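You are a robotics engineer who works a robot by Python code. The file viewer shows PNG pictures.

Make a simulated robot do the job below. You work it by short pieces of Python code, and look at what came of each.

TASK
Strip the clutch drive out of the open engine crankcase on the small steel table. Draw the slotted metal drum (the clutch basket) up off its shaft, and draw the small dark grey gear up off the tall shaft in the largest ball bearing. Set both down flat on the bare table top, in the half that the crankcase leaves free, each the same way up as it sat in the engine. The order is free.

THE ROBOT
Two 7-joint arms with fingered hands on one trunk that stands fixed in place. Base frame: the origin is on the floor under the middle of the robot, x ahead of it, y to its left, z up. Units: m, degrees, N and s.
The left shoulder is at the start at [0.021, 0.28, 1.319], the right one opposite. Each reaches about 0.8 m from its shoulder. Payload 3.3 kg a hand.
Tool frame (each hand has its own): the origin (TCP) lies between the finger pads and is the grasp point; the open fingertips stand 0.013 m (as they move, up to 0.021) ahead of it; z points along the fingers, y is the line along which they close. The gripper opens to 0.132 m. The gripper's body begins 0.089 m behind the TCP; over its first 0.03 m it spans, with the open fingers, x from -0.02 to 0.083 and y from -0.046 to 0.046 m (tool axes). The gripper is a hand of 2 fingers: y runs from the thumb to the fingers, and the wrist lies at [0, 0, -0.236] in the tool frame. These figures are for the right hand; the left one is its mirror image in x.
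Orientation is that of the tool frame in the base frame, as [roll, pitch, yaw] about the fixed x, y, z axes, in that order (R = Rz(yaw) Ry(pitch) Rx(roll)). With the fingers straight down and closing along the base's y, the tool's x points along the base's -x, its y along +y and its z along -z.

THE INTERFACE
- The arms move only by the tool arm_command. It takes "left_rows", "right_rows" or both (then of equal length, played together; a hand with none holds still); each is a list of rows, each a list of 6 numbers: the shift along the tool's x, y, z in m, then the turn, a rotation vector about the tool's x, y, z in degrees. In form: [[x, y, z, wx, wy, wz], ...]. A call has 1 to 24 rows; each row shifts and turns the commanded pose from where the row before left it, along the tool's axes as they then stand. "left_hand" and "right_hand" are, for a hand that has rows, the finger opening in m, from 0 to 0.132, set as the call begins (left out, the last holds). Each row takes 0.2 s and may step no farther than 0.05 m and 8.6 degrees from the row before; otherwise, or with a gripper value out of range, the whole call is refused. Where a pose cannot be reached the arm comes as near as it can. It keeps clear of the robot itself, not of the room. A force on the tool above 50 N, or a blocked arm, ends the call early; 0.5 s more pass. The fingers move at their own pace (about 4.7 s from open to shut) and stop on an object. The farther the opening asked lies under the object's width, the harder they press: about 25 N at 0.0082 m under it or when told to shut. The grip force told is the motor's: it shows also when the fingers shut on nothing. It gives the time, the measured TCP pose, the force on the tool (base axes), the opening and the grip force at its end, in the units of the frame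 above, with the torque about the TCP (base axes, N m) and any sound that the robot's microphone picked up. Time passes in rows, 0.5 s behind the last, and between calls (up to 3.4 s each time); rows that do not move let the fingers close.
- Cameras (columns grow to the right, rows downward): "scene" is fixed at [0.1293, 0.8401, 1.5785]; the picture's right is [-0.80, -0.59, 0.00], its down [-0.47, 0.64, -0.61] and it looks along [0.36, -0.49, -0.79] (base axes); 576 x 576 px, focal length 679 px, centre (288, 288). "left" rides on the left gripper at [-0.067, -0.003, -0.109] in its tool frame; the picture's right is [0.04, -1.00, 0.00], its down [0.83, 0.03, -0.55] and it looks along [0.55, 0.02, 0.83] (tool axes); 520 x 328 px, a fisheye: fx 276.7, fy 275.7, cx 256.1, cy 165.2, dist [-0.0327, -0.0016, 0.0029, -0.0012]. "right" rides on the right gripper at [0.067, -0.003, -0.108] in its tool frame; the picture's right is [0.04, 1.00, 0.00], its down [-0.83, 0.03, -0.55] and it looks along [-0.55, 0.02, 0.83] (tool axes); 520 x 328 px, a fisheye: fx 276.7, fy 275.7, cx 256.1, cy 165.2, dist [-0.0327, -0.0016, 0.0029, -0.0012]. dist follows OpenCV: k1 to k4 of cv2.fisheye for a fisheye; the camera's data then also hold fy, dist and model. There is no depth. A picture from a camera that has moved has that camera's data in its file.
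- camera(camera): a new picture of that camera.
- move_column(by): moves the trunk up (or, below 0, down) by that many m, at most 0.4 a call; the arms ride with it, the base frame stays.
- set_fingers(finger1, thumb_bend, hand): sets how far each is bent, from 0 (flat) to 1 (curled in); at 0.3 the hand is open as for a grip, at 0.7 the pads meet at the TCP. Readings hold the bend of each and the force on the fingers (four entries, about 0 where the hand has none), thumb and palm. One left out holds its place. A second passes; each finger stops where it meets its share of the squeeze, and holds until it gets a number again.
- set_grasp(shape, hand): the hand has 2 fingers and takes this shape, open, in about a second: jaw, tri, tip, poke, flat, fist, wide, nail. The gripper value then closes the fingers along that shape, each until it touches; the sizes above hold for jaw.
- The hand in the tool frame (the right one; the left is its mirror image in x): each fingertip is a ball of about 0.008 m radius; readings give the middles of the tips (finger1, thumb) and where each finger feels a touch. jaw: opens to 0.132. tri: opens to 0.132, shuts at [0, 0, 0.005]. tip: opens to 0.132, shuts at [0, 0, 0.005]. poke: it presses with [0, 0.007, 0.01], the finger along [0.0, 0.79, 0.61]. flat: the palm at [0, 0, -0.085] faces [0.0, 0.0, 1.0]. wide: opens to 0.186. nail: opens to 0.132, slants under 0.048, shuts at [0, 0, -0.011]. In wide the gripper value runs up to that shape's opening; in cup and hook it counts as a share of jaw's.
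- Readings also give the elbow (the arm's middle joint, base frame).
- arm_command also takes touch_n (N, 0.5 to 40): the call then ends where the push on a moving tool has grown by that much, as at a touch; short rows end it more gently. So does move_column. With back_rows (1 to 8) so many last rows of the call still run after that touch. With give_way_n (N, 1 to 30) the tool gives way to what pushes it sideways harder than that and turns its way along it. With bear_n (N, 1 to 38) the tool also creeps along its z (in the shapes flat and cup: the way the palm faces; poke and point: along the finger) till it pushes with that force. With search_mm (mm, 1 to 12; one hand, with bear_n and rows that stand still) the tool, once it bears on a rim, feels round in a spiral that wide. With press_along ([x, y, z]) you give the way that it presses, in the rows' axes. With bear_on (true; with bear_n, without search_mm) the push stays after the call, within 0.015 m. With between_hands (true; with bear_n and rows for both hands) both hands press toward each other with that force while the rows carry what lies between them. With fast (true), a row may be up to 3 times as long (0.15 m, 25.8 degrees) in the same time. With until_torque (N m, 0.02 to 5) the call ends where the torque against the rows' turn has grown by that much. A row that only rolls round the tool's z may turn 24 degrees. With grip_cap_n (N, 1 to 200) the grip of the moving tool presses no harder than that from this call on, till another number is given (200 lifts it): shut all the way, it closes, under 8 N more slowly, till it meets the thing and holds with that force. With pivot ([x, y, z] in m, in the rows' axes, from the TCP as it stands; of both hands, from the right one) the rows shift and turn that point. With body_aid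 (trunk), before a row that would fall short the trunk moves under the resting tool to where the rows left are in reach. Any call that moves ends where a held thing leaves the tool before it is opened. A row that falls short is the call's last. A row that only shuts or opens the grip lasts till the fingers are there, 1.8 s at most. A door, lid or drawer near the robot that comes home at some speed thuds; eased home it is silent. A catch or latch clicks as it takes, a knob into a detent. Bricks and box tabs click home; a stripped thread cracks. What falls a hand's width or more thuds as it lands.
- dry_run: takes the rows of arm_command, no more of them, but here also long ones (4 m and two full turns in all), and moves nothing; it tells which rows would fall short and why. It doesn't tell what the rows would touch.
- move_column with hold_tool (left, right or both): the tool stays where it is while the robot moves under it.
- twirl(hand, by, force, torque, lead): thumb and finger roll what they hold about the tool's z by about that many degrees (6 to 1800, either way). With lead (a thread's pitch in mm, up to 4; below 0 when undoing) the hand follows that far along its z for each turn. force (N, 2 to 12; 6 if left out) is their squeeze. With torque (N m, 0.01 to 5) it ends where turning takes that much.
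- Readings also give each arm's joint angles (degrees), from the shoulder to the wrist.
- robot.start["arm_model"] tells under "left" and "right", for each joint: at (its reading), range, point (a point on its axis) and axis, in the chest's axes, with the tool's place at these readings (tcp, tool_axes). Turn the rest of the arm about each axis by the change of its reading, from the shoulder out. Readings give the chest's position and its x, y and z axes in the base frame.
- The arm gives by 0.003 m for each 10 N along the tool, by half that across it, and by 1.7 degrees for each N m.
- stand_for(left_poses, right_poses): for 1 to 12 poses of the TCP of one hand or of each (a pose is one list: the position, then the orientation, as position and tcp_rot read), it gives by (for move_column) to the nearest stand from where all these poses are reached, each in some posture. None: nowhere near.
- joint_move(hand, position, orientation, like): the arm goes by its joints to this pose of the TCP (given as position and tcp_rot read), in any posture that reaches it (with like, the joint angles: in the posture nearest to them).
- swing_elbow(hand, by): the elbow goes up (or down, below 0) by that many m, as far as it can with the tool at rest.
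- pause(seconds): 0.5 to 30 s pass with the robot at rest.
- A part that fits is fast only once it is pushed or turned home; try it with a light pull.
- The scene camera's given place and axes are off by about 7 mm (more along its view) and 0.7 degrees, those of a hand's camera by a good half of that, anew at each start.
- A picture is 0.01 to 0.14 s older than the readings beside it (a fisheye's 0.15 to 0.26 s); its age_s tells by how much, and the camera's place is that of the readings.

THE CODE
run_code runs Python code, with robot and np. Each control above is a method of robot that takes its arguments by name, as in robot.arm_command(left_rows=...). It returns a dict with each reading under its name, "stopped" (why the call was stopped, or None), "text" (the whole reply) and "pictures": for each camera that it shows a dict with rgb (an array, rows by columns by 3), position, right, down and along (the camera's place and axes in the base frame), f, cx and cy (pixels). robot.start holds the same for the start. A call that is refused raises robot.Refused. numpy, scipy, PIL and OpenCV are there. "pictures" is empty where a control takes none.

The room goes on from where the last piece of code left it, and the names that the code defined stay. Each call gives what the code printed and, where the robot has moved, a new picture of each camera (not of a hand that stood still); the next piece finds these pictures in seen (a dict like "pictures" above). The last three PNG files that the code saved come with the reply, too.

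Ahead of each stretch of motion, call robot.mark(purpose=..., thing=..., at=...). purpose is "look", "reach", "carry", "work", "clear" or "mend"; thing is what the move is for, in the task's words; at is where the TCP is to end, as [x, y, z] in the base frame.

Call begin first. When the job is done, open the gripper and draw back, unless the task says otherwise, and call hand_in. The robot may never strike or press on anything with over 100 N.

Request:
begin()

```text
The code runs in /workdir/runs/start0.
time: 0.0
left_position: [0.2644, 0.3915, 1.0595]
left_tcp_rot: [-179.8, -0.1, -180.0]
left_contact_force: [0.2, -0.1, 0.8]
left_torque: [-0.02, -0.02, -0.01]
left_finger_gap: 0.1318
left_finger_force: 0.0
left_shape: jaw
left_bend: [0.3, 0.3]
left_finger forces: [0.0, 0.1, 0.1, 0.0, 0.0, 0.0]
left_fingertips: [[0.0005, 0.0741, 0.0055], [0.0001, -0.0747, 0.0053]]
left_joint angles: [-25.9, 129.0, 14.5, 135.5, -53.6, 12.3, -116.2]
left_elbow: [0.127, 0.5017, 1.4779]
right_position: [0.2823, 0.0288, 1.1252]
right_tcp_rot: [-179.8, -0.1, 179.9]
right_contact_force: [0.0, 0.3, -0.8]
right_torque: [0.0, 0.01, -0.02]
right_finger_gap: 0.1321
right_finger_force: 0.1
right_shape: jaw
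right_bend: [0.3, 0.3]
right_finger forces: [0.0, 0.0, 0.0, 0.0, 0.0, 0.1]
right_fingertips: [[0.0007, 0.0743, 0.0047], [-0.0002, -0.0745, 0.0054]]
right_joint angles: [116.2, -14.2, -90.7, 90.2, -82.5, 24.9, 105.9]
right_elbow: [0.2677, -0.179, 1.4365]
trunk travel left (down, up): [-0.6, 0.161]
chest position: [0.0049, 0.0031, 1.3181]
chest axes: [[1.0, 0.0004, -0.0078], [-0.0004, 1.0, -0.0022], [0.0078, 0.0022, 1.0]]
at 0 s; pictures: scene, right, left
```

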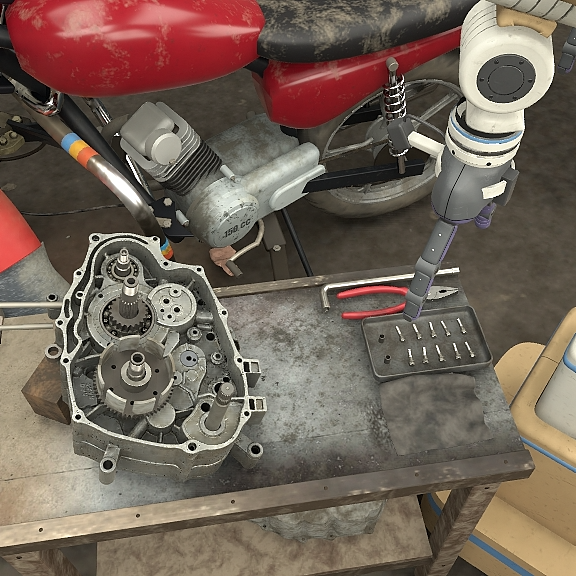

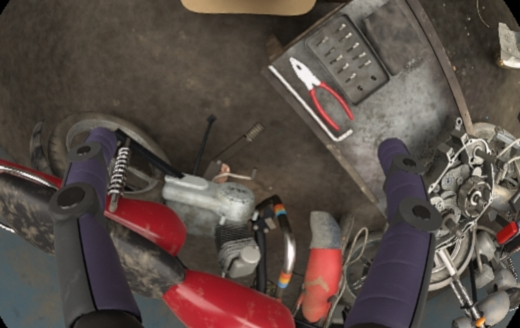

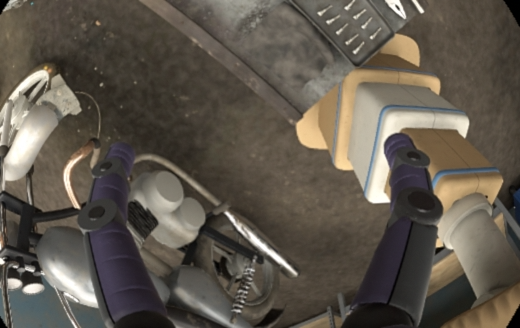

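```python
import numpy as np, cv2, os
from PIL import Image
S=robot.start
print(S.keys())
for k,p in S['pictures'].items():
    print(k,{a:b for a,b in p.items() if a!='rgb'})
print(S['arm_model'])
def crop(img,x0,y0,x1,y1,s,name):
    im=Image.fromarray(img).crop((x0,y0,x1,y1)).resize((int((x1-x0)*s),int((y1-y0)*s)),Image.LANCZOS); im.save(name); return im
crop(S['pictures']['scene']['rgb'],30,220,290,500,4,'a.png')
crop(S['pictures']['scene']['rgb'],0,200,576,576,2,'b.png')
crop(S['pictures']['right']['rgb'],240,0,520,328,3.5,'c.png')
print(os.getcwd(), os.listdir('.'))
```

```text
dict_keys(['stopped', 'text', 'time', 'left_position', 'left_tcp_rot', 'left_contact_force', 'left_torque', 'left_finger_gap', 'left_finger_force', 'left_shape', 'left_bend', 'left_finger forces', 'left_fingertips', 'left_joint angles', 'left_elbow', 'right_position', 'right_tcp_rot', 'right_contact_force', 'right_torque', 'right_finger_gap', 'right_finger_force', 'right_shape', 'right_bend', 'right_finger forces', 'right_fingertips', 'right_joint angles', 'right_elbow', 'trunk travel left (down, up)', 'chest position', 'chest axes', 'pictures', 'arm_model'])
scene {'position': array([0.1293, 0.8401, 1.5785]), 'right': array([-0.8046, -0.5938,  0.    ]), 'down': array([-0.4688,  0.6352, -0.6137]), 'along': array([ 0.3645, -0.4938, -0.7895]), 'f': 679.0, 'cx': 288.0, 'cy': 288.0, 'age_s': 0.041}
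right {'position': array([0.2156, 0.0257, 1.2342]), 'right': array([-0.0412,  0.9991, -0.0014]), 'down': array([0.8339, 0.0352, 0.5507]), 'along': array([ 0.5503,  0.0214, -0.8347]), 'f': 276.7, 'cx': 256.1, 'cy': 165.2, 'fy': 275.7, 'dist': array([-0.0327, -0.0016,  0.0029, -0.0012]), 'model': 'fisheye', 'age_s': 0.228}
left {'position': array([0.332 , 0.3893, 1.1695]), 'right': array([-0.0396, -0.9992,  0.0016]), 'down': array([-0.8324,  0.0338,  0.5532]), 'along': array([-0.5528,  0.0205, -0.8331]), 'f': 276.7, 'cx': 256.1, 'cy': 165.2, 'fy': 275.7, 'dist': array([-0.0327, -0.0016,  0.0029, -0.0012]), 'model': 'fisheye', 'age_s': 0.194}
{'left': {'at': [-25.92, 129.01, 14.5, 135.52, -53.57, 12.3, -116.24], 'range': [[-66.0, 170.0], [-23.0, 147.0], [-147.0, 147.0], [2.0, 144.0], [-84.0, 84.0], [-115.0, 115.0], [-172.0, 172.0]], 'point': [[0.0162, 0.2113, 0.0014], [0.0162, 0.2773, 0.0015], [0.04, 0.3451, 0.0512], [0.1229, 0.4988, 0.1602], [0.2417, 0.3796, 0.052], [0.2559, 0.3865, -0.017], [0.2564, 0.3867, -0.0719]], 'axis': [[0.0, -1.0, -0.0022], [0.9007, 0.001, -0.4345], [-0.2734, -0.7758, -0.5686], [-0.1014, 0.6111, -0.785], [-0.8741, -0.4316, -0.223], [-0.4425, 0.8968, -0.0013], [-0.0098, -0.0034, 0.9999]], 'slides': [False, False, False, False, False, False, False], 'tcp': [0.2582, 0.3873, -0.2533], 'tool_axes': [[-1.0, -0.0004, -0.0098], [-0.0004, 1.0, 0.0034], [0.0098, 0.0034, -0.9999]]}, 'right': {'at': [116.19, -14.19, -90.66, 90.19, -82.45, 24.93, 105.89], 'range': [[-66.0, 170.0], [-23.0, 147.0], [-147.0, 147.0], [2.0, 144.0], [-84.0, 84.0], [-115.0, 115.0], [-172.0, 172.0]], 'point': [[0.0162, -0.2171, 0.0005], [0.0162, -0.2831, 0.0003], [0.0921, -0.2618, 0.038], [0.2631, -0.1846, 0.1225], [0.2446, 0.0143, 0.1112], [0.2739, 0.0227, 0.0473], [0.2744, 0.0228, -0.0077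]], 'axis': [[0.0, -1.0, -0.0022], [0.4439, 0.002, -0.8961], [0.8687, 0.2442, 0.4309], [-0.4464, 0.0092, 0.8948], [0.868, 0.2474, 0.4305], [-0.2742, 0.9617, 0.0001], [0.0095, 0.0028, -1.0]], 'slides': [False, False, False, False, False, False, False], 'tcp': [0.2761, 0.0233, -0.189], 'tool_axes': [[-1.0, -0.0004, -0.0095], [-0.0004, 1.0, 0.0028], [0.0095, 0.0028, -1.0]]}}
/workdir/runs/start0 ['now.json', '.link', '.new', 'a.png', '.mark', 'c.png', '.shown', 'printed.txt', 'pics', 'b.png']
at 0 s; pictures: a.png, b.png, c.png
```

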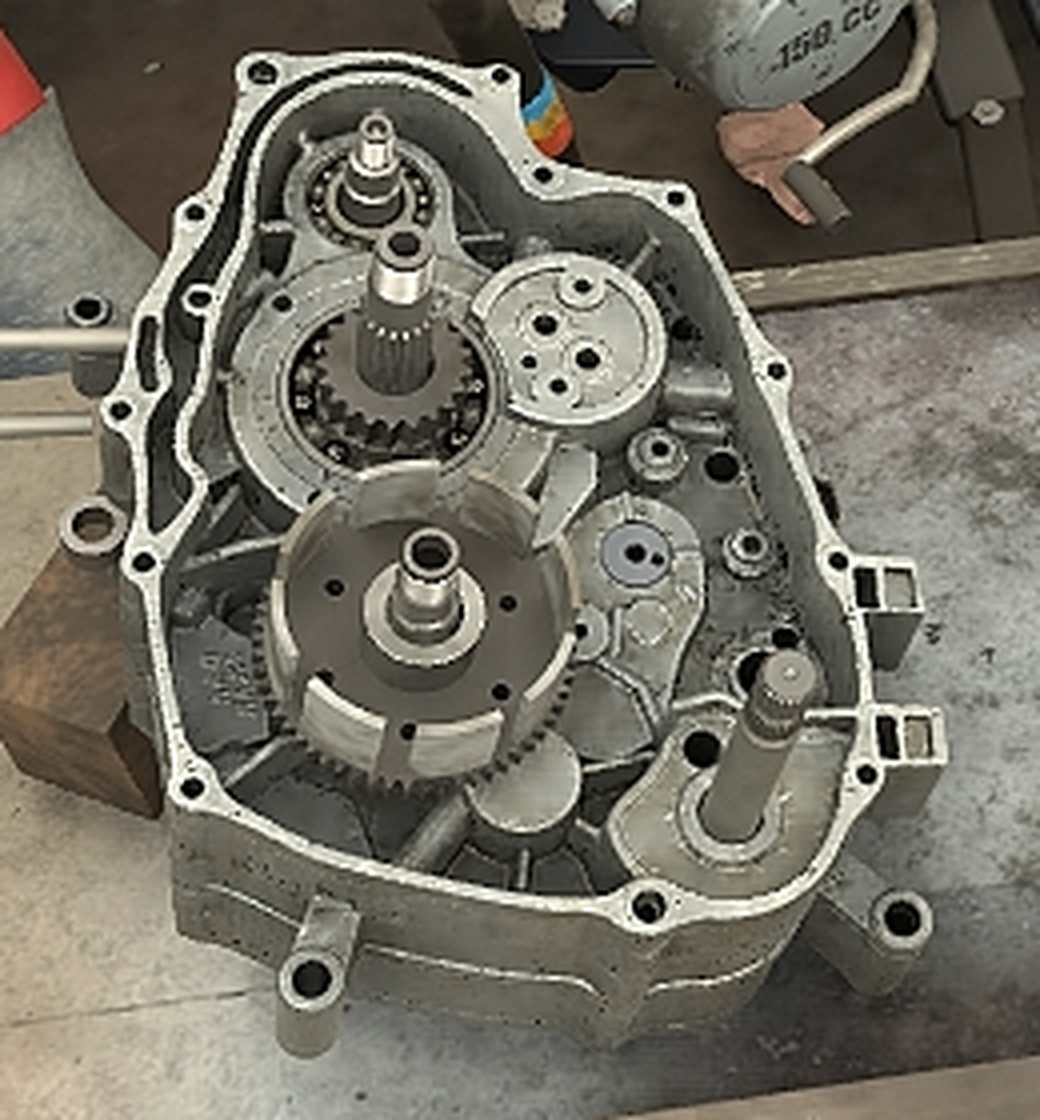

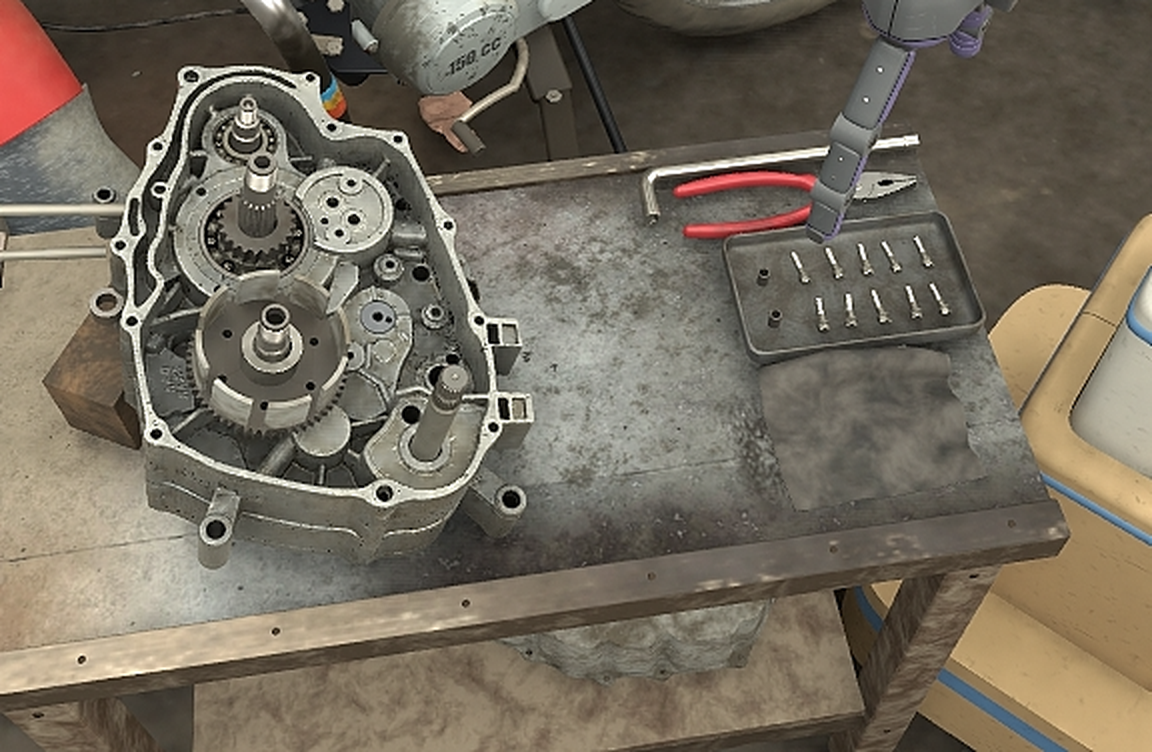

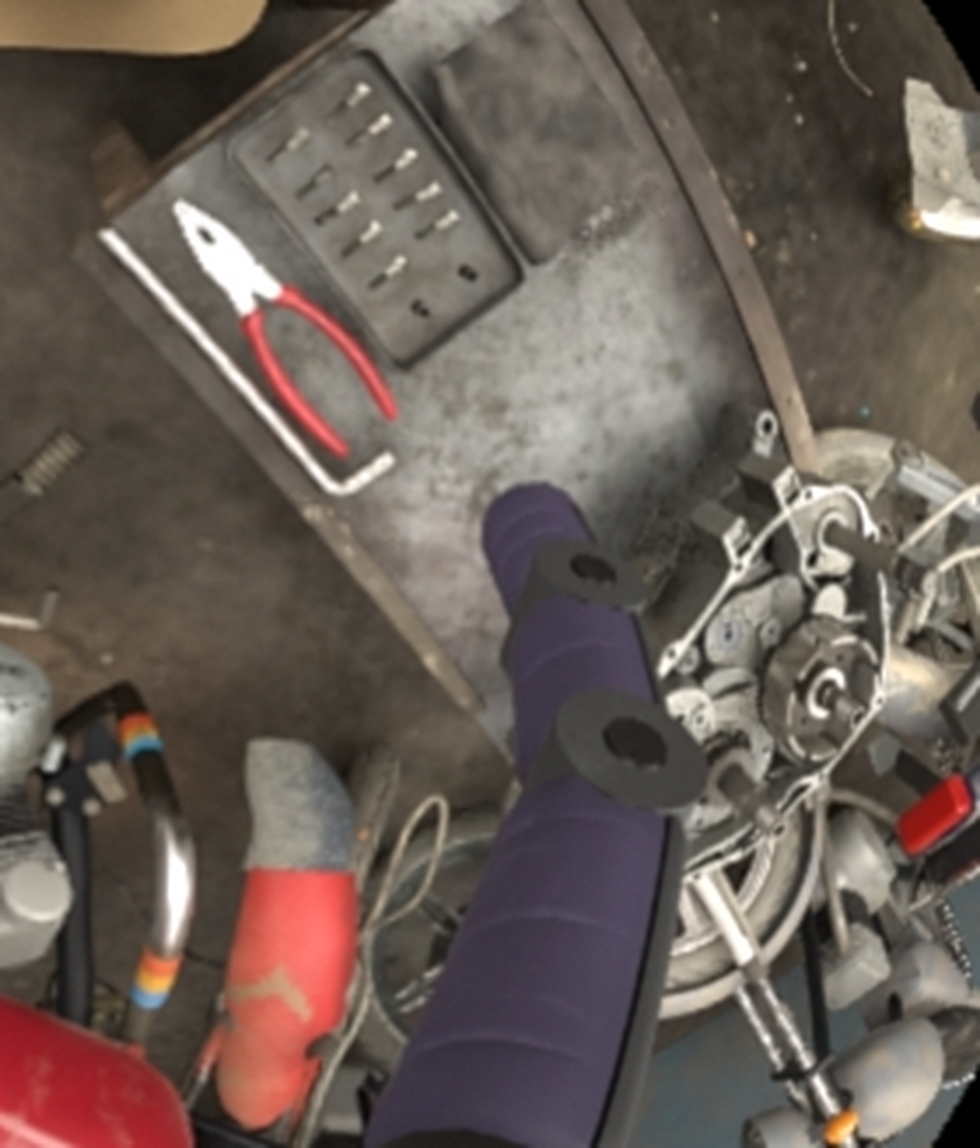

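```python
from scipy.spatial.transform import Rotation as Rot
def ray(p,u,v):
    if p.get('model')=='fisheye':
        K=np.array([[p['f'],0,p['cx']],[0,p['fy'],p['cy']],[0,0,1]])
        xd=(u-p['cx'])/p['f']; yd=(v-p['cy'])/p['fy']
        rd=np.hypot(xd,yd); th=rd; k=p['dist']
        for i in range(30):
            f=th*(1+k[0]*th**2+k[1]*th**4+k[2]*th**6+k[3]*th**8)-rd
            df=1+3*k[0]*th**2+5*k[1]*th**4+7*k[2]*th**6+9*k[3]*th**8
            th-=f/df
        s=np.sin(th)/max(rd,1e-9)
        d=np.array([xd*s,yd*s,np.cos(th)])
    else:
        d=np.array([(u-p['cx'])/p['f'],(v-p['cy'])/p['f'],1.])
    w=d[0]*np.array(p['right'])+d[1]*np.array(p['down'])+d[2]*np.array(p['along'])
    return np.array(p['position']),w/np.linalg.norm(w)
def proj(p,X):
    X=np.atleast_2d(np.array(X,float))-np.array(p['position'])
    x=X@np.array(p['right']);y=X@np.array(p['down']);z=X@np.array(p['along'])
    if p.get('model')=='fisheye':
        r=np.hypot(x,y);th=np.arctan2(r,z);k=p['dist']
        rd=th*(1+k[0]*th**2+k[1]*th**4+k[2]*th**6+k[3]*th**8)
        o=np.stack([p['cx']+p['f']*rd*x/np.maximum(r,1e-12),p['cy']+p['fy']*rd*y/np.maximum(r,1e-12)],-1)
    else:
        o=np.stack([p['cx']+p['f']*x/z,p['cy']+p['f']*y/z],-1)
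    return o if len(o)>1 else o[0]
def tri(obs):
    A=np.zeros((3,3));b=np.zeros(3);rs=[]
    for p,u,v in obs:
        o,d=ray(p,u,v);M=np.eye(3)-np.outer(d,d);A+=M;b+=M@o;rs.append((o,d))
    X=np.linalg.solve(A,b)
    return X,[float(np.linalg.norm(np.cross(X-o,d))) for o,d in rs]
def onz(p,u,v,z):
    o,d=ray(p,u,v);return o+d*(z-o[2])/d[2]
np.set_printoptions(precision=4,suppress=True)
P=S['pictures']; sc=P['scene']; rc=P['right']; lc=P['left']
def grid(img,x0,y0,x1,y1,s,name,step=10,pts=None):
    im=np.array(Image.fromarray(img).crop((x0,y0,x1,y1)).resize((int((x1-x0)*s),int((y1-y0)*s)),Image.BICUBIC))
    for x in range((x0//step+1)*step,x1,step):
        X=int((x-x0+.5)*s); cv2.line(im,(X,0),(X,8),(255,255,0),1); cv2.putText(im,str(x),(X-12,20),0,0.4,(255,255,0),1)
    for y in range((y0//step+1)*step,y1,step):
        Y=int((y-y0+.5)*s); cv2.line(im,(0,Y),(8,Y),(255,255,0),1); cv2.putText(im,str(y),(10,Y+4),0,0.4,(255,255,0),1)
    for x in range((x0//step+1)*step,x1,step):
        for y in range((y0//step+1)*step,y1,step):
            cv2.circle(im,(int((x-x0+.5)*s),int((y-y0+.5)*s)),1,(0,255,255),-1)
    if pts is not None:
        for q in pts:
            cv2.circle(im,(int((q[0]-x0+.5)*s),int((q[1]-y0+.5)*s)),1,(255,0,0),-1)
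    Image.fromarray(im).save(name)
def avg(cam,n=6):
    ps=[robot.camera(camera=cam)['pictures'][cam] for i in range(n)]
    p=dict(ps[-1]); p['rgb']=np.clip(np.mean([q['rgb'].astype(float) for q in ps],0)+.5,0,255).astype(np.uint8); return p
sc=avg('scene'); rc=avg('right'); lc=avg('left')
grid(sc['rgb'],310,255,500,400,5.5,'a.png')
grid(rc['rgb'],260,10,400,150,7,'b.png')
grid(rc['rgb'],410,110,510,260,7,'c.png')
```

```text
at 0 s; pictures: a.png, b.png, c.png
```

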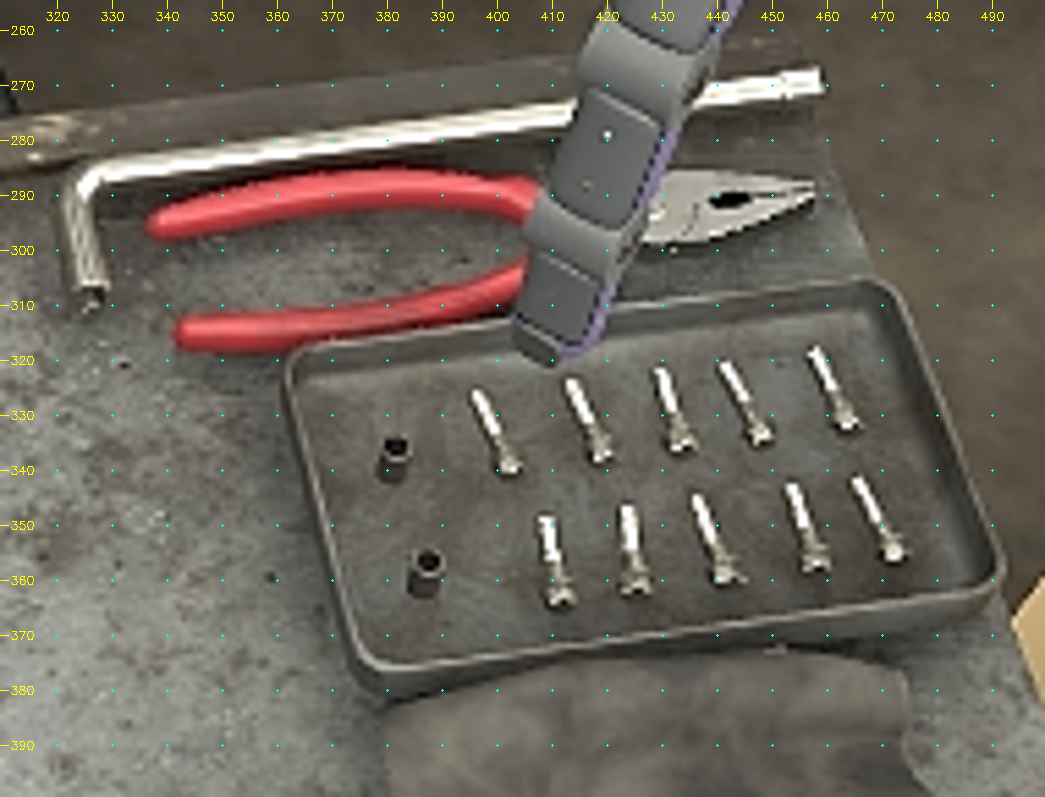

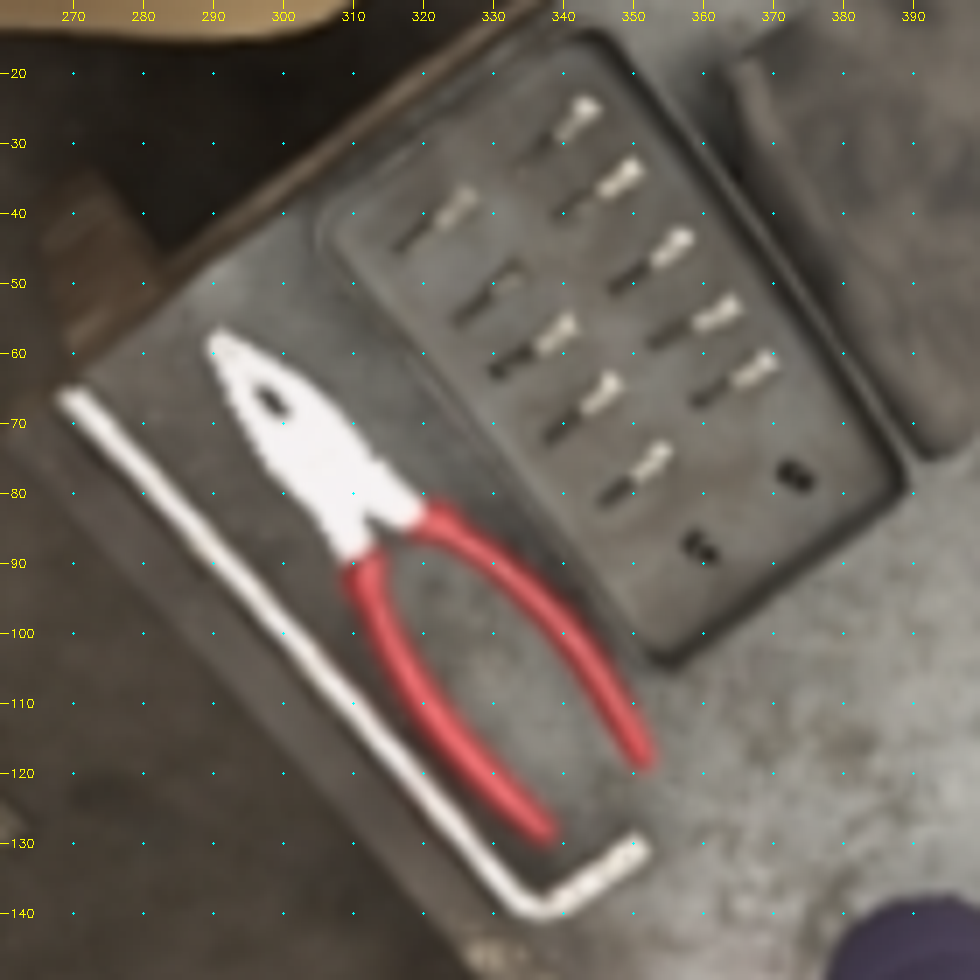

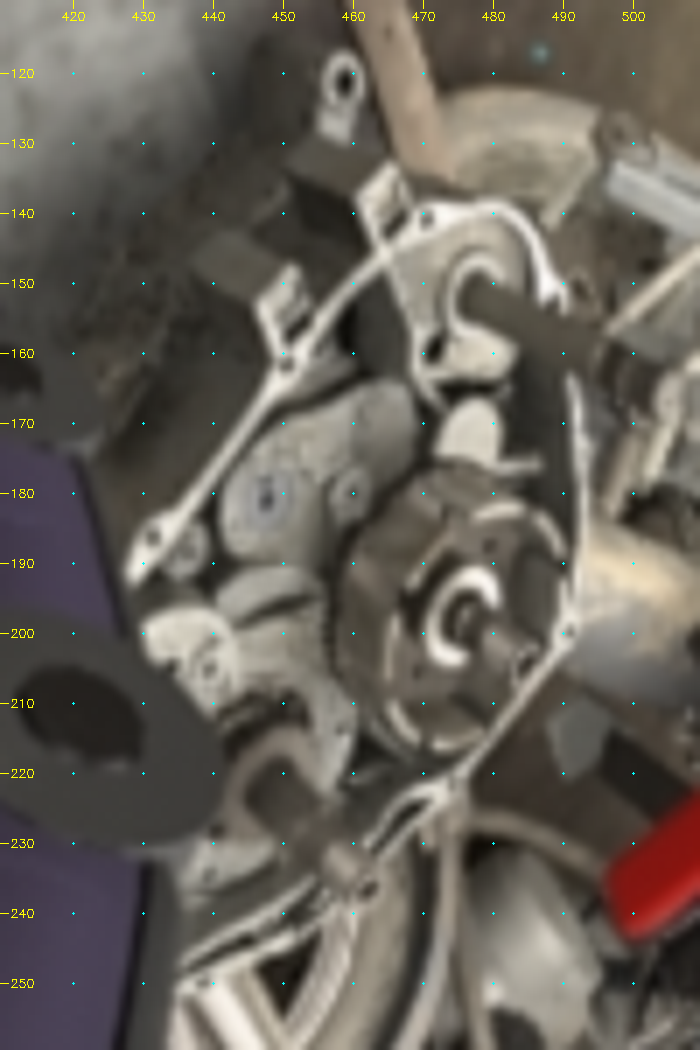

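```python
def a2s(x,y): return (30+x/4-.5,220+y/4-.5)
F={'plierhole':((442.5,291),(298.5,67)),
'pliertip':((457.5,289.5),(290,57.5)),
'hexend':((458.5,269),(268.5,65.5)),
'handle1':((337.5,295.5),(338,129)),
'handle2':((342,315),(352,119)),
'dowel1':((381.5,335.5),(360.5,88.5)),
'dowel2':((387.5,356.5),(374,78)),
'bolt':((402.3,339),(354,74)),
'bolt2':((472,354.5),(343.5,25)),
'lug':(a2s(902,917),(458.7,121)),
'rim1':(a2s(867,774),(470.5,140.7)),
'rim2':(a2s(837,560),(450.5,161.5)),
'rim3':(a2s(776,370),(431.4,186.3)),
'rim4':(a2s(191,788),(490.7,199.7)),
'rim5':(a2s(144,561),(474.3,221.5)),
'blue':(a2s(635,553),(447.7,181)),
'basketshaft':(a2s(430,553),(485,204.5)),
'gearshaft':(a2s(404,245),(462,236.5)),
'hub':(a2s(425,613),(475.5,197.5)),
}
for k,(a,b) in F.items():
    print(k,*tri([(sc,*a),(rc,*b)]))
grid(lc['rgb'],280,0,430,90,7,'a.png')
grid(sc['rgb'],80,240,200,345,9,'b.png')
grid(sc['rgb'],80,325,200,430,9,'c.png')
```

```text
plierhole [0.3382 0.1184 0.6658] [0.002203009768709454, 0.002203009768709508]
pliertip [0.3193 0.0991 0.6641] [0.001995293953140779, 0.001995293953140729]
hexend [0.3399 0.0558 0.6622] [0.0022543591687358097, 0.002254359168735823]
handle1 [0.4784 0.2292 0.6623] [0.003016265668936209, 0.003016265668936035]
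handle2 [0.4495 0.2591 0.663 ] [0.0029925004830499095, 0.002992500483050015]
dowel1 [0.3713 0.2618 0.6725] [0.001504703628471455, 0.0015047036284715468]
dowel2 [0.3427 0.2901 0.6725] [0.0013071768957447156, 0.0013071768957447763]
bolt [0.3421 0.2433 0.6655] [0.0009282068097336665, 0.0009282068097336081]
bolt2 [0.2372 0.2046 0.6673] [7.960950322500498e-05, 7.960950322499857e-05]
lug [0.4019 0.5483 0.7117] [0.0012310477073414299, 0.0012310477073412462]
rim1 [0.4192 0.5404 0.7848] [0.0015932337439583872, 0.001593233743958297]
rim2 [0.4742 0.4871 0.7943] [0.0018097080735372014, 0.0018097080735369844]
rim3 [0.5353 0.4448 0.8077] [0.0025350494111617125, 0.002535049411161828]
rim4 [0.5631 0.6842 0.8348] [0.002016198381200649, 0.0020161983812005055]
rim5 [0.6266 0.641  0.8489] [0.0026794892476140757, 0.0026794892476139794]
blue [0.5382 0.5203 0.7818] [0.0025542480705586, 0.0025542480705586217]
basketshaft [0.5382 0.5961 0.8792] [0.002353971713352628, 0.0023539717133525353]
gearshaft [0.6071 0.5293 0.911 ] [0.0030692756167005116, 0.0030692756167007354]
hub [0.549  0.5984 0.8372] [0.0030061363971710083, 0.0030061363971708712]
at 0 s; pictures: a.png, b.png, c.png
```

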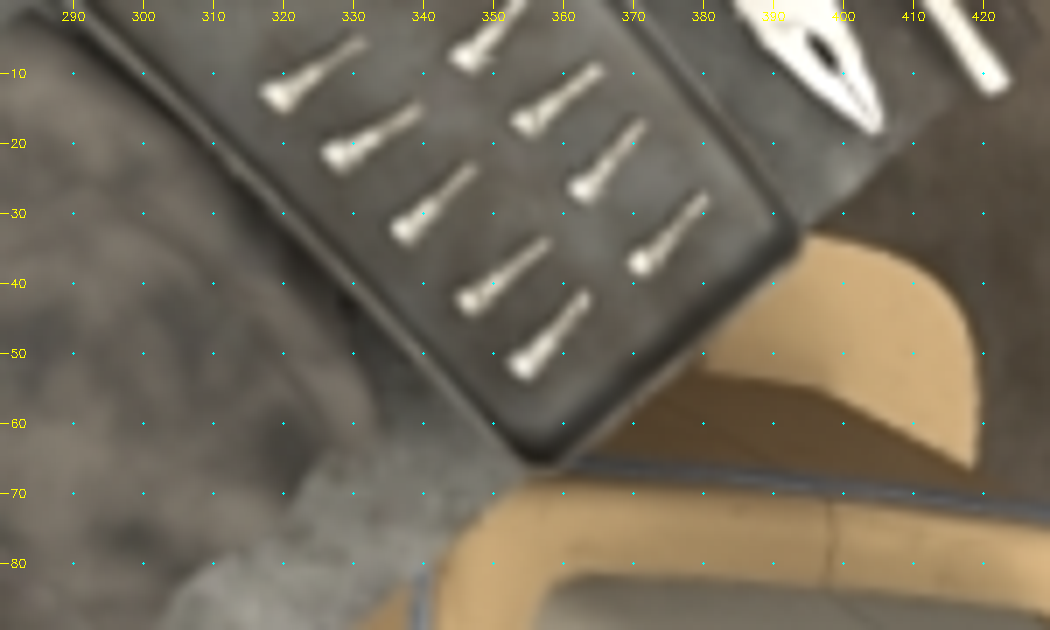

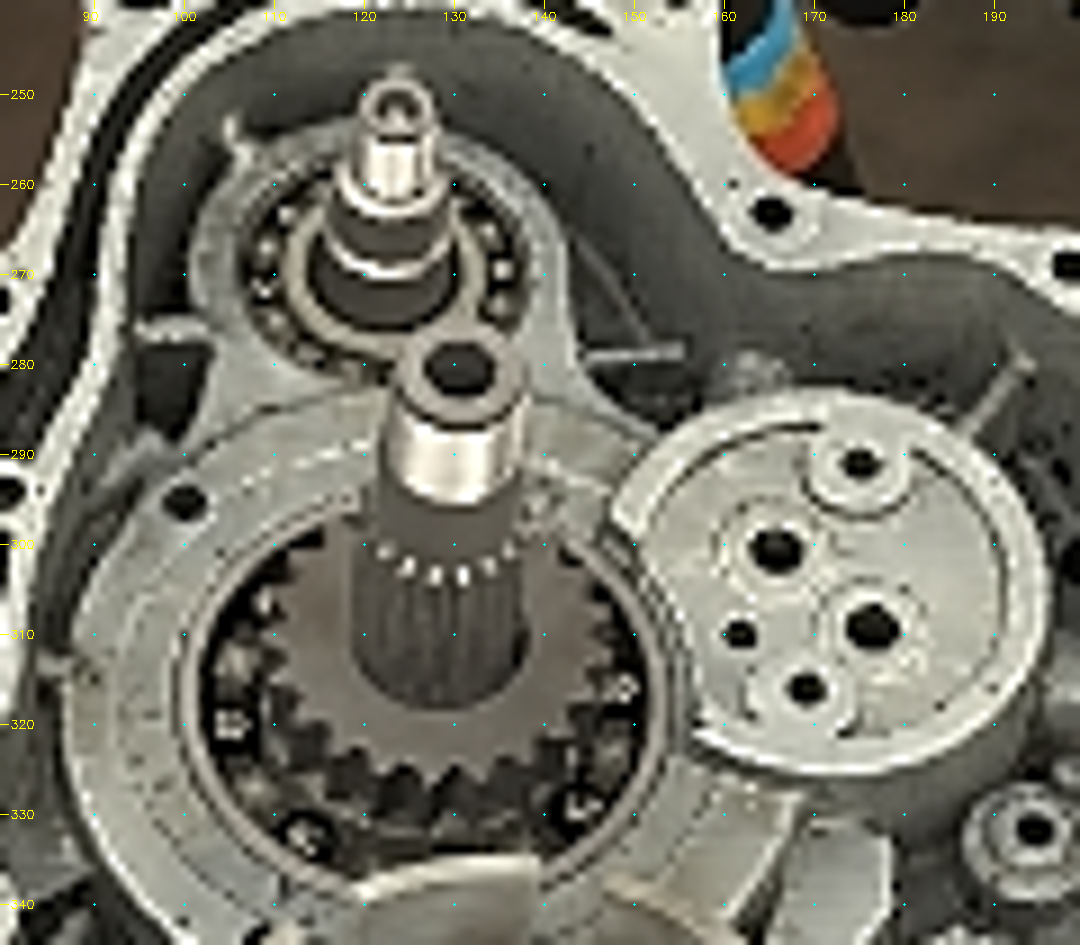

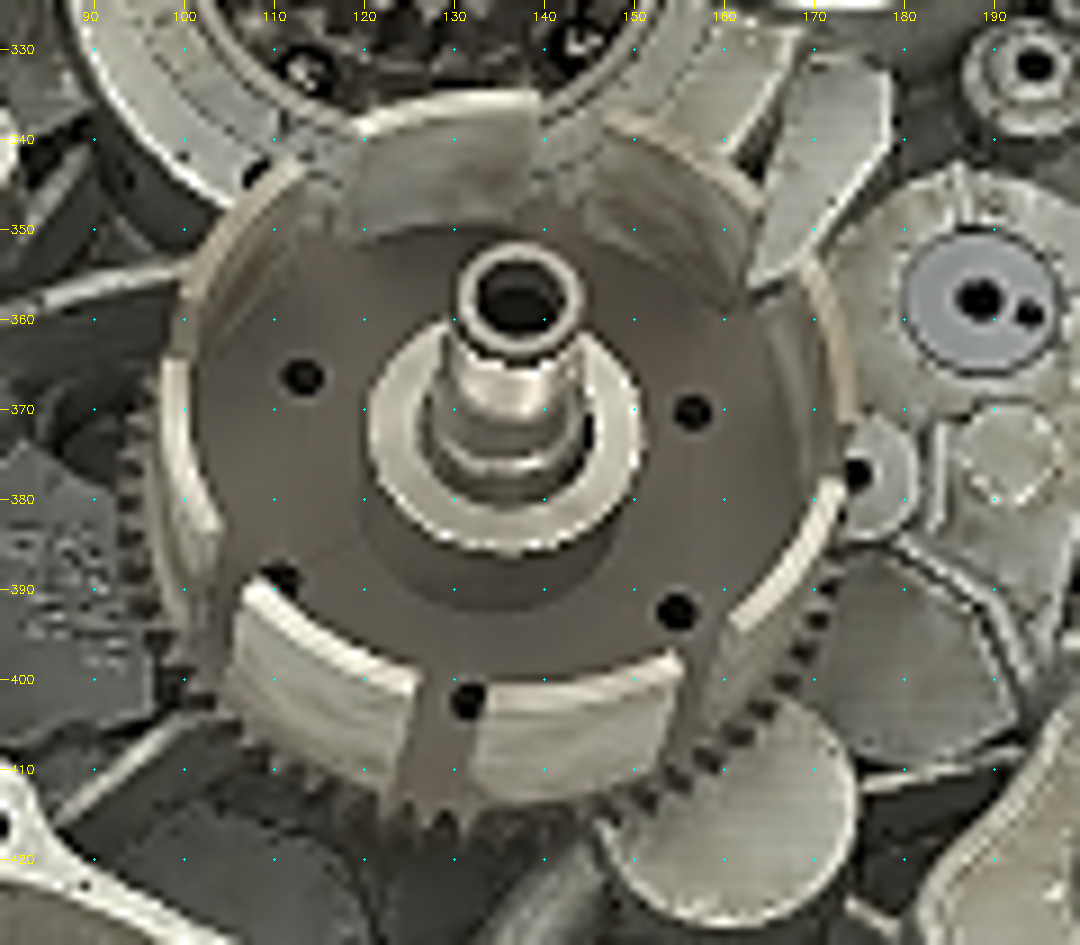

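```python
X={k:tri([(sc,*a),(rc,*b)])[0] for k,(a,b) in F.items()}
R_=np.array([X['rim%d'%i] for i in range(1,6)]); c=R_.mean(0)
n=np.linalg.svd(R_-c)[2][2]; n*=np.sign(n[2]); print(n,np.degrees(np.arccos(n[2])),(R_-c)@n)
for k in X: print(k,(X[k]-c)@n)
def frame(n,yaw):
    # tool z=-n ; tool y ~ direction at angle (90+yaw) in base ; yaw=0 is the start orientation
    z=-np.array(n,float);z/=np.linalg.norm(z)
    y=np.array([-np.sin(np.radians(yaw)),np.cos(np.radians(yaw)),0]); y-=z*(y@z); y/=np.linalg.norm(y)
    return np.stack([np.cross(y,z),y,z],1)
def rpy(R): return Rot.from_matrix(R).as_euler('xyz',degrees=True)
def Rm(e): return Rot.from_euler('xyz',e,degrees=True).as_matrix()
hub=X['hub']; gear=X['gearshaft']-0.07*n
print(proj(sc,gear),proj(sc,X['gearshaft']))
for yaw in range(-180,180,30):
    R=frame(n,yaw)
    r=robot.stand_for(left_poses=[list(hub)+list(rpy(R)),list(hub+0.1*n)+list(rpy(R))])
    r2=robot.stand_for(left_poses=[list(gear)+list(rpy(R)),list(gear+0.1*n)+list(rpy(R))])
    print(yaw,r['text'],'|',r2['text'])
```

```text
[-0.2592 -0.0805  0.9625] 15.750057617041863 [ 0.0004 -0.0004  0.0001 -0.0003  0.0003]
plierhole -0.05911029370190492
pliertip -0.05432711801313941
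hexend -0.058025128132602896
handle1 -0.1077374474392389
handle2 -0.10199664402121632
dowel1 -0.07278789047893824
dowel2 -0.0676634350076336
bolt -0.07049853439201403
bolt2 -0.03846266309638377
lug -0.06606256908766946
rim1 0.00038469437397986816
rim2 -0.00043293544120895816
rim3 7.229586215198718e-05
rim4 -0.0003194930527454049
rim5 0.00029543825782251553
blue -0.03165437281374959
basketshaft 0.055966154774829274
gearshaft 0.07408643539479624
hub 0.012536660157973115
[125.7583 306.343 ] [129.1921 278.6314]
-180 by: None | by: None
-150 by: None | by: None
-120 by: None | by: None
-90 by: None | by: None
-60 by: None | by: None
-30 by: None | by: None
0 by: None | by: None
30 by: None | by: None
60 by: None | by: None
90 by: None | by: None
120 by: None | by: None
150 by: None | by: None
at 0 s; pictures: scene
```

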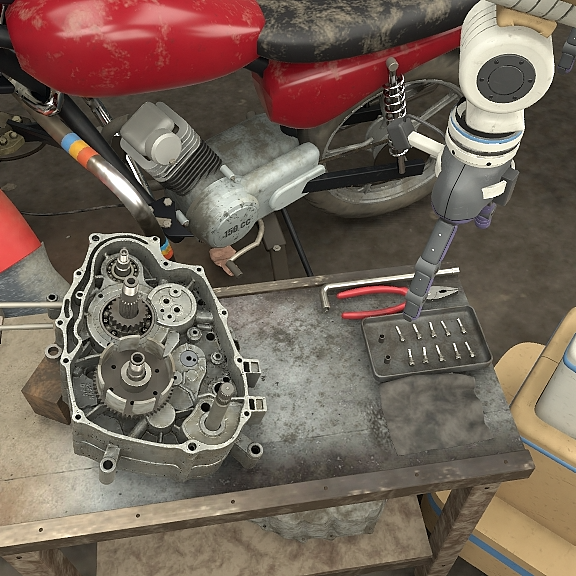

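```python
AM=S['arm_model']['left']
pt=np.array(AM['point']);ax=np.array(AM['axis'])
print(np.linalg.norm(pt[3]-pt[1]),np.linalg.norm(pt[5]-pt[3]),np.linalg.norm(np.array(AM['tcp'])-pt[5]))
sh=np.array([0.021,0.28,1.319])
for nm,q in (('hub',hub),('gear',gear)):
    w=q+0.236*n; print(nm,q,w,np.linalg.norm((w-sh)[:2]))
    print(robot.stand_for(left_poses=[list(q)+list(rpy(frame(n,0)))]))
    d=(sh-q);d[2]=0;d/=np.linalg.norm(d)
    for t in (0,10,15,20,25,30,35,40,50,60):
        m=np.sin(np.radians(t))*d+np.cos(np.radians(t))*np.array([0,0,1])
        print(t,[ (yaw,robot.stand_for(left_poses=[list(q)+list(rpy(frame(m,yaw))),list(q+0.08*n)+list(rpy(frame(m,yaw)))])['by']) for yaw in (-150,-60,30,120)])
```

```text
0.29263087670305743 0.2483951086474933 0.23631254727584822
hub [0.549  0.5984 0.8372] [0.4878 0.5794 1.0643] 0.5545790017295318
{'stopped': None, 'text': 'by: None', 'by': None, 'pictures': {}}
0 [(-150, None), (-60, None), (30, None), (120, None)]
10 [(-150, None), (-60, None), (30, None), (120, None)]
15 [(-150, None), (-60, None), (30, None), (120, None)]
20 [(-150, -0.3), (-60, -0.3), (30, -0.3), (120, -0.3)]
25 [(-150, -0.3), (-60, -0.3), (30, -0.3), (120, -0.3)]
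30 [(-150, -0.3), (-60, -0.3), (30, -0.3), (120, -0.3)]
35 [(-150, -0.3), (-60, -0.3), (30, -0.3), (120, -0.3)]
40 [(-150, -0.3), (-60, -0.3), (30, -0.3), (120, -0.3)]
50 [(-150, -0.2), (-60, -0.2), (30, -0.2), (120, -0.2)]
60 [(-150, -0.2), (-60, -0.2), (30, -0.2), (120, -0.2)]
gear [0.6253 0.5349 0.8436] [0.5641 0.5159 1.0708] 0.5921057648249052
{'stopped': None, 'text': 'by: None', 'by': None, 'pictures': {}}
0 [(-150, None), (-60, None), (30, None), (120, None)]
10 [(-150, None), (-60, None), (30, None), (120, None)]
15 [(-150, None), (-60, None), (30, None), (120, None)]
20 [(-150, None), (-60, None), (30, None), (120, None)]
25 [(-150, None), (-60, None), (30, None), (120, None)]
30 [(-150, -0.3), (-60, -0.3), (30, -0.3), (120, -0.3)]
35 [(-150, -0.3), (-60, -0.3), (30, -0.3), (120, -0.3)]
40 [(-150, -0.3), (-60, -0.3), (30, -0.3), (120, -0.3)]
50 [(-150, -0.3), (-60, -0.3), (30, -0.3), (120, -0.3)]
60 [(-150, -0.3), (-60, -0.3), (30, -0.3), (120, -0.3)]
at 0 s; pictures: scene
```

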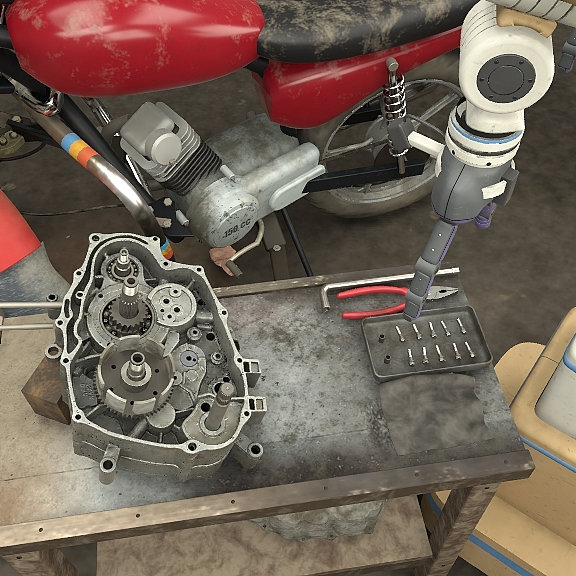

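```python
q0=np.array(AM['at']);rng=np.array(AM['range'])
def fk(q):
    R=np.eye(3);t=np.zeros(3);Ps=[];As=[]
    for i in range(7):
        Ps.append(R@pt[i]+t);As.append(R@ax[i])
        Ri=Rot.from_rotvec(ax[i]/np.linalg.norm(ax[i])*np.radians(q[i]-q0[i])).as_matrix()
        t=t+R@(pt[i]-Ri@pt[i]);R=R@Ri
    return R@np.array(AM['tcp'])+t,R@np.array(AM['tool_axes']).T,np.array(Ps),np.array(As)
def ik(q,p,R):
    q=np.array(q,float)
    for it in range(60):
        p1,R1,Ps,As=fk(q)
        e=np.r_[p-p1,0.3*Rot.from_matrix(R@R1.T).as_rotvec()]
        if np.linalg.norm(e)<1e-4:break
        J=np.r_[np.cross(As,p1-Ps).T,0.3*As.T]
        q=np.clip(q+np.degrees(J.T@np.linalg.solve(J@J.T+1e-4*np.eye(6),e)),rng[:,0],rng[:,1])
    return q,np.linalg.norm(e)
def lean(n,yaw,th):
    # closing line across the axis n; wrist leaned by th toward tool +x (toward the robot)
    return frame(n,yaw)@Rot.from_euler('y',-th,degrees=True).as_matrix()
Rb=lean(n,30,15); print(Rb, rpy(Rb))
def rows_to(p0,R0,p1,R1,N=None,ease=True,vmax=0.035,wmax=6):
    d=np.linalg.norm(p1-p0);rv=Rot.from_matrix(R0.T@R1).as_rotvec();a=np.degrees(np.linalg.norm(rv))
    k=1.5 if ease else 1
    if N is None:N=int(max(2,np.ceil(k*d/vmax),np.ceil(k*a/wmax)))
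    s=np.linspace(0,1,N+1)
    if ease:s=s*s*(3-2*s)
    return rows_of([(p0+(p1-p0)*u,R0@Rot.from_rotvec(rv*u).as_matrix()) for u in s])
def rows_of(ps):
    return [[float(v) for v in np.r_[Ra.T@(pb-pa),Rot.from_matrix(Ra.T@Rb_).as_rotvec(degrees=True)]] for (pa,Ra),(pb,Rb_) in zip(ps[:-1],ps[1:])]
p0=np.array(S['left_position']);R0=Rm(S['left_tcp_rot']);ch=np.array(S['chest position'])
pre=hub+0.11*n
for f in (0,0.5,0.7):
    q=q0.copy();print('f',f)
    rv=Rot.from_matrix(R0.T@Rb).as_rotvec()
    seq=[(u,0) for u in np.linspace(0,f,10)]+[(f,h) for h in np.linspace(0,-.25,10)]+[(u,-.25) for u in np.linspace(f,1,10)]
    for i,(u,h) in enumerate(seq):
        q,e=ik(q,p0+(pre-p0)*u-ch-[0,0,h],R0@Rot.from_rotvec(rv*u).as_matrix())
        if i%10==9:print(q.round(0),round(e,4),fk(q)[2][3]+ch+[0,0,h])
print(robot.dry_run(left_rows=rows_to(p0,R0,pre,Rb,N=10,ease=False))['text'])
for nm,uv in {'tbl corner near':(534,465),'tbl far':(455,262),'free a':(300,310),'free b':(320,370),'free c':(330,440),'lug':(266,405),'tray':(363,322),'tray2':(378,380),'rag':(397,454),'rail':(330,482),'rail2':(280,292)}.items(): print(nm,onz(sc,*uv,0.659))
```

```text
[[-0.7395 -0.4853  0.4665]
 [-0.4448  0.8724  0.2025]
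 [-0.5053 -0.0577 -0.861 ]] [-176.1633   30.3508 -148.9708]
f 0
[ -27.  129.   14.  134.  -53.   12. -117.] 0.0 [0.1318 0.5023 1.475 ]
[  -0.  147.   24.  109.  -82.   60. -144.] 0.0001 [0.0483 0.429  1.3203]
[ -40.  134.   21.   70.  -48.   20. -127.] 0.0 [0.1745 0.4829 1.2149]
f 0.5
[ -46.  124.   14.  106.  -40.    0. -125.] 0.0 [0.1618 0.5175 1.4178]
[ -13.  139.   15.   95.  -64.   36. -133.] 0.0 [0.0988 0.4666 1.2816]
[ -39.  135.   17.   71.  -45.   21. -125.] 0.0 [0.1746 0.4795 1.2194]
f 0.7
[ -58.  125.   18.   92.  -31.   -1. -125.] 0.0 [0.184  0.5128 1.391 ]
[ -22.  136.   16.   87.  -58.   28. -131.] 0.0 [0.1262 0.4778 1.2583]
[ -39.  135.   18.   71.  -46.   21. -126.] 0.0 [0.1745 0.4804 1.2183]
left hand would fall short: row 10 (row 10: joint 1 at its end (1 is at the shoulder); short by 0.035 m and 4.0 degrees; another posture of the arm reaches the last pose; with body_aid the robot looks for a place from which the rows are in reach)
left fingertips at the last pose, as now bent (base frame): [[0.486, 0.655, 0.938], [0.558, 0.525, 0.946]]
tbl corner near [0.0816 0.3139 0.659 ]
tbl far [0.3508 0.0428 0.659 ]
free a [0.51   0.2906 0.659 ]
free b [0.4167 0.3662 0.659 ]
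free c [0.3374 0.4549 0.659 ]
lug [0.4475 0.4651 0.659 ]
tray [0.412  0.2487 0.659 ]
tray2 [0.3341 0.3275 0.659 ]
rag [0.2475 0.4155 0.659 ]
rail [0.3016 0.5075 0.659 ]
rail2 [0.5597 0.2801 0.659 ]
at 0 s; pictures: scene
```

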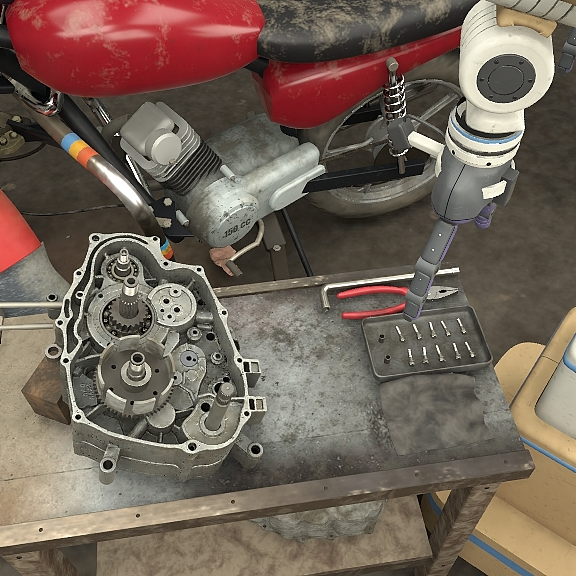

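```python
cur=dict(p=p0.copy(),R=R0.copy())
def show(r,keys=('time','left_position','left_tcp_rot','left_contact_force','left_torque','left_finger_gap','left_finger_force','left_finger forces','left_fingertips','left_joint angles','chest position')):
    print('stopped:',r['stopped']); print({k:r.get(k) for k in keys})
def go(p,R,N=None,ease=True,vmax=0.035,wmax=6,**kw):
    rows=rows_to(cur['p'],cur['R'],np.array(p),R,N,ease,vmax,wmax)
    r=robot.arm_command(left_rows=rows,**kw)
    if r['stopped']: cur['p']=np.array(r['left_position']);cur['R']=Rm(r['left_tcp_rot'])
    else: cur['p']=np.array(p);cur['R']=R.copy()
    show(r);return r
w1=np.array([0.455,0.535,1.01])
print(robot.dry_run(left_rows=rows_to(p0,R0,w1,Rb))['text'])
robot.mark(purpose='reach',thing='clutch basket',at=[float(v) for v in hub])
r=go(w1,Rb)
print(r['text'])
L1=avg('left');L1['tcp']=(np.array(r['left_position']),Rm(r['left_tcp_rot']))
crop(L1['rgb'],0,0,520,328,2.5,'a.png')
```

```text
every row is in reach
left fingertips at the last pose, as now bent (base frame): [[0.42, 0.6, 1.004], [0.492, 0.47, 1.013]]
stopped: None
{'time': 3.4, 'left_position': [0.4515, 0.5355, 1.0135], 'left_tcp_rot': [-176.3, 30.5, -149.0], 'left_contact_force': [-0.3, 0.0, -0.1], 'left_torque': [-0.01, -0.04, 0.02], 'left_finger_gap': 0.1318, 'left_finger_force': 0.1, 'left_finger forces': [0.1, 0.0, 0.0, 0.1, 0.1, 0.1], 'left_fingertips': [[0.0005, 0.0741, 0.0055], [0.0001, -0.0747, 0.0053]], 'left_joint angles': [-48.0, 121.9, 15.4, 102.6, -33.8, -14.0, -115.0], 'chest position': [0.0053, 0.0036, 1.3181]}
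time: 3.4
left_position: [0.4515, 0.5355, 1.0135]
left_tcp_rot: [-176.3, 30.5, -149.0]
left_contact_force: [-0.3, 0.0, -0.1]
left_torque: [-0.01, -0.04, 0.02]
left_finger_gap: 0.1318
left_finger_force: 0.1
left_shape: jaw
left_bend: [0.3, 0.3]
left_finger forces: [0.1, 0.0, 0.0, 0.1, 0.1, 0.1]
left_fingertips: [[0.0005, 0.0741, 0.0055], [0.0001, -0.0747, 0.0053]]
left_joint angles: [-48.0, 121.9, 15.4, 102.6, -33.8, -14.0, -115.0]
left_elbow: [0.1614, 0.5231, 1.4071]
right_position: [0.2821, 0.029, 1.1251]
right_tcp_rot: [-179.8, -0.1, -180.0]
right_contact_force: [0.5, 0.8, 0.0]
right_torque: [0.02, 0.02, -0.02]
right_finger_gap: 0.1321
right_finger_force: 0.0
right_shape: jaw
right_bend: [0.3, 0.3]
right_finger forces: [0.0, 0.0, 0.0, 0.0, 0.0, 0.0]
right_fingertips: [[0.0007, 0.0743, 0.0047], [-0.0002, -0.0745, 0.0054]]
right_joint angles: [116.2, -14.2, -90.6, 90.3, -82.5, 25.0, 105.9]
right_elbow: [0.2677, -0.179, 1.4365]
left joints allow a turn about the tool's z of: [70.0, -290.0]
trunk travel left (down, up): [-0.6, 0.161]
chest position: [0.0053, 0.0036, 1.3181]
chest axes: [[1.0, 0.0, -0.0081], [0.0, 1.0, -0.0025], [0.0081, 0.0025, 1.0]]
at 3 s; pictures: scene, left, a.png
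```

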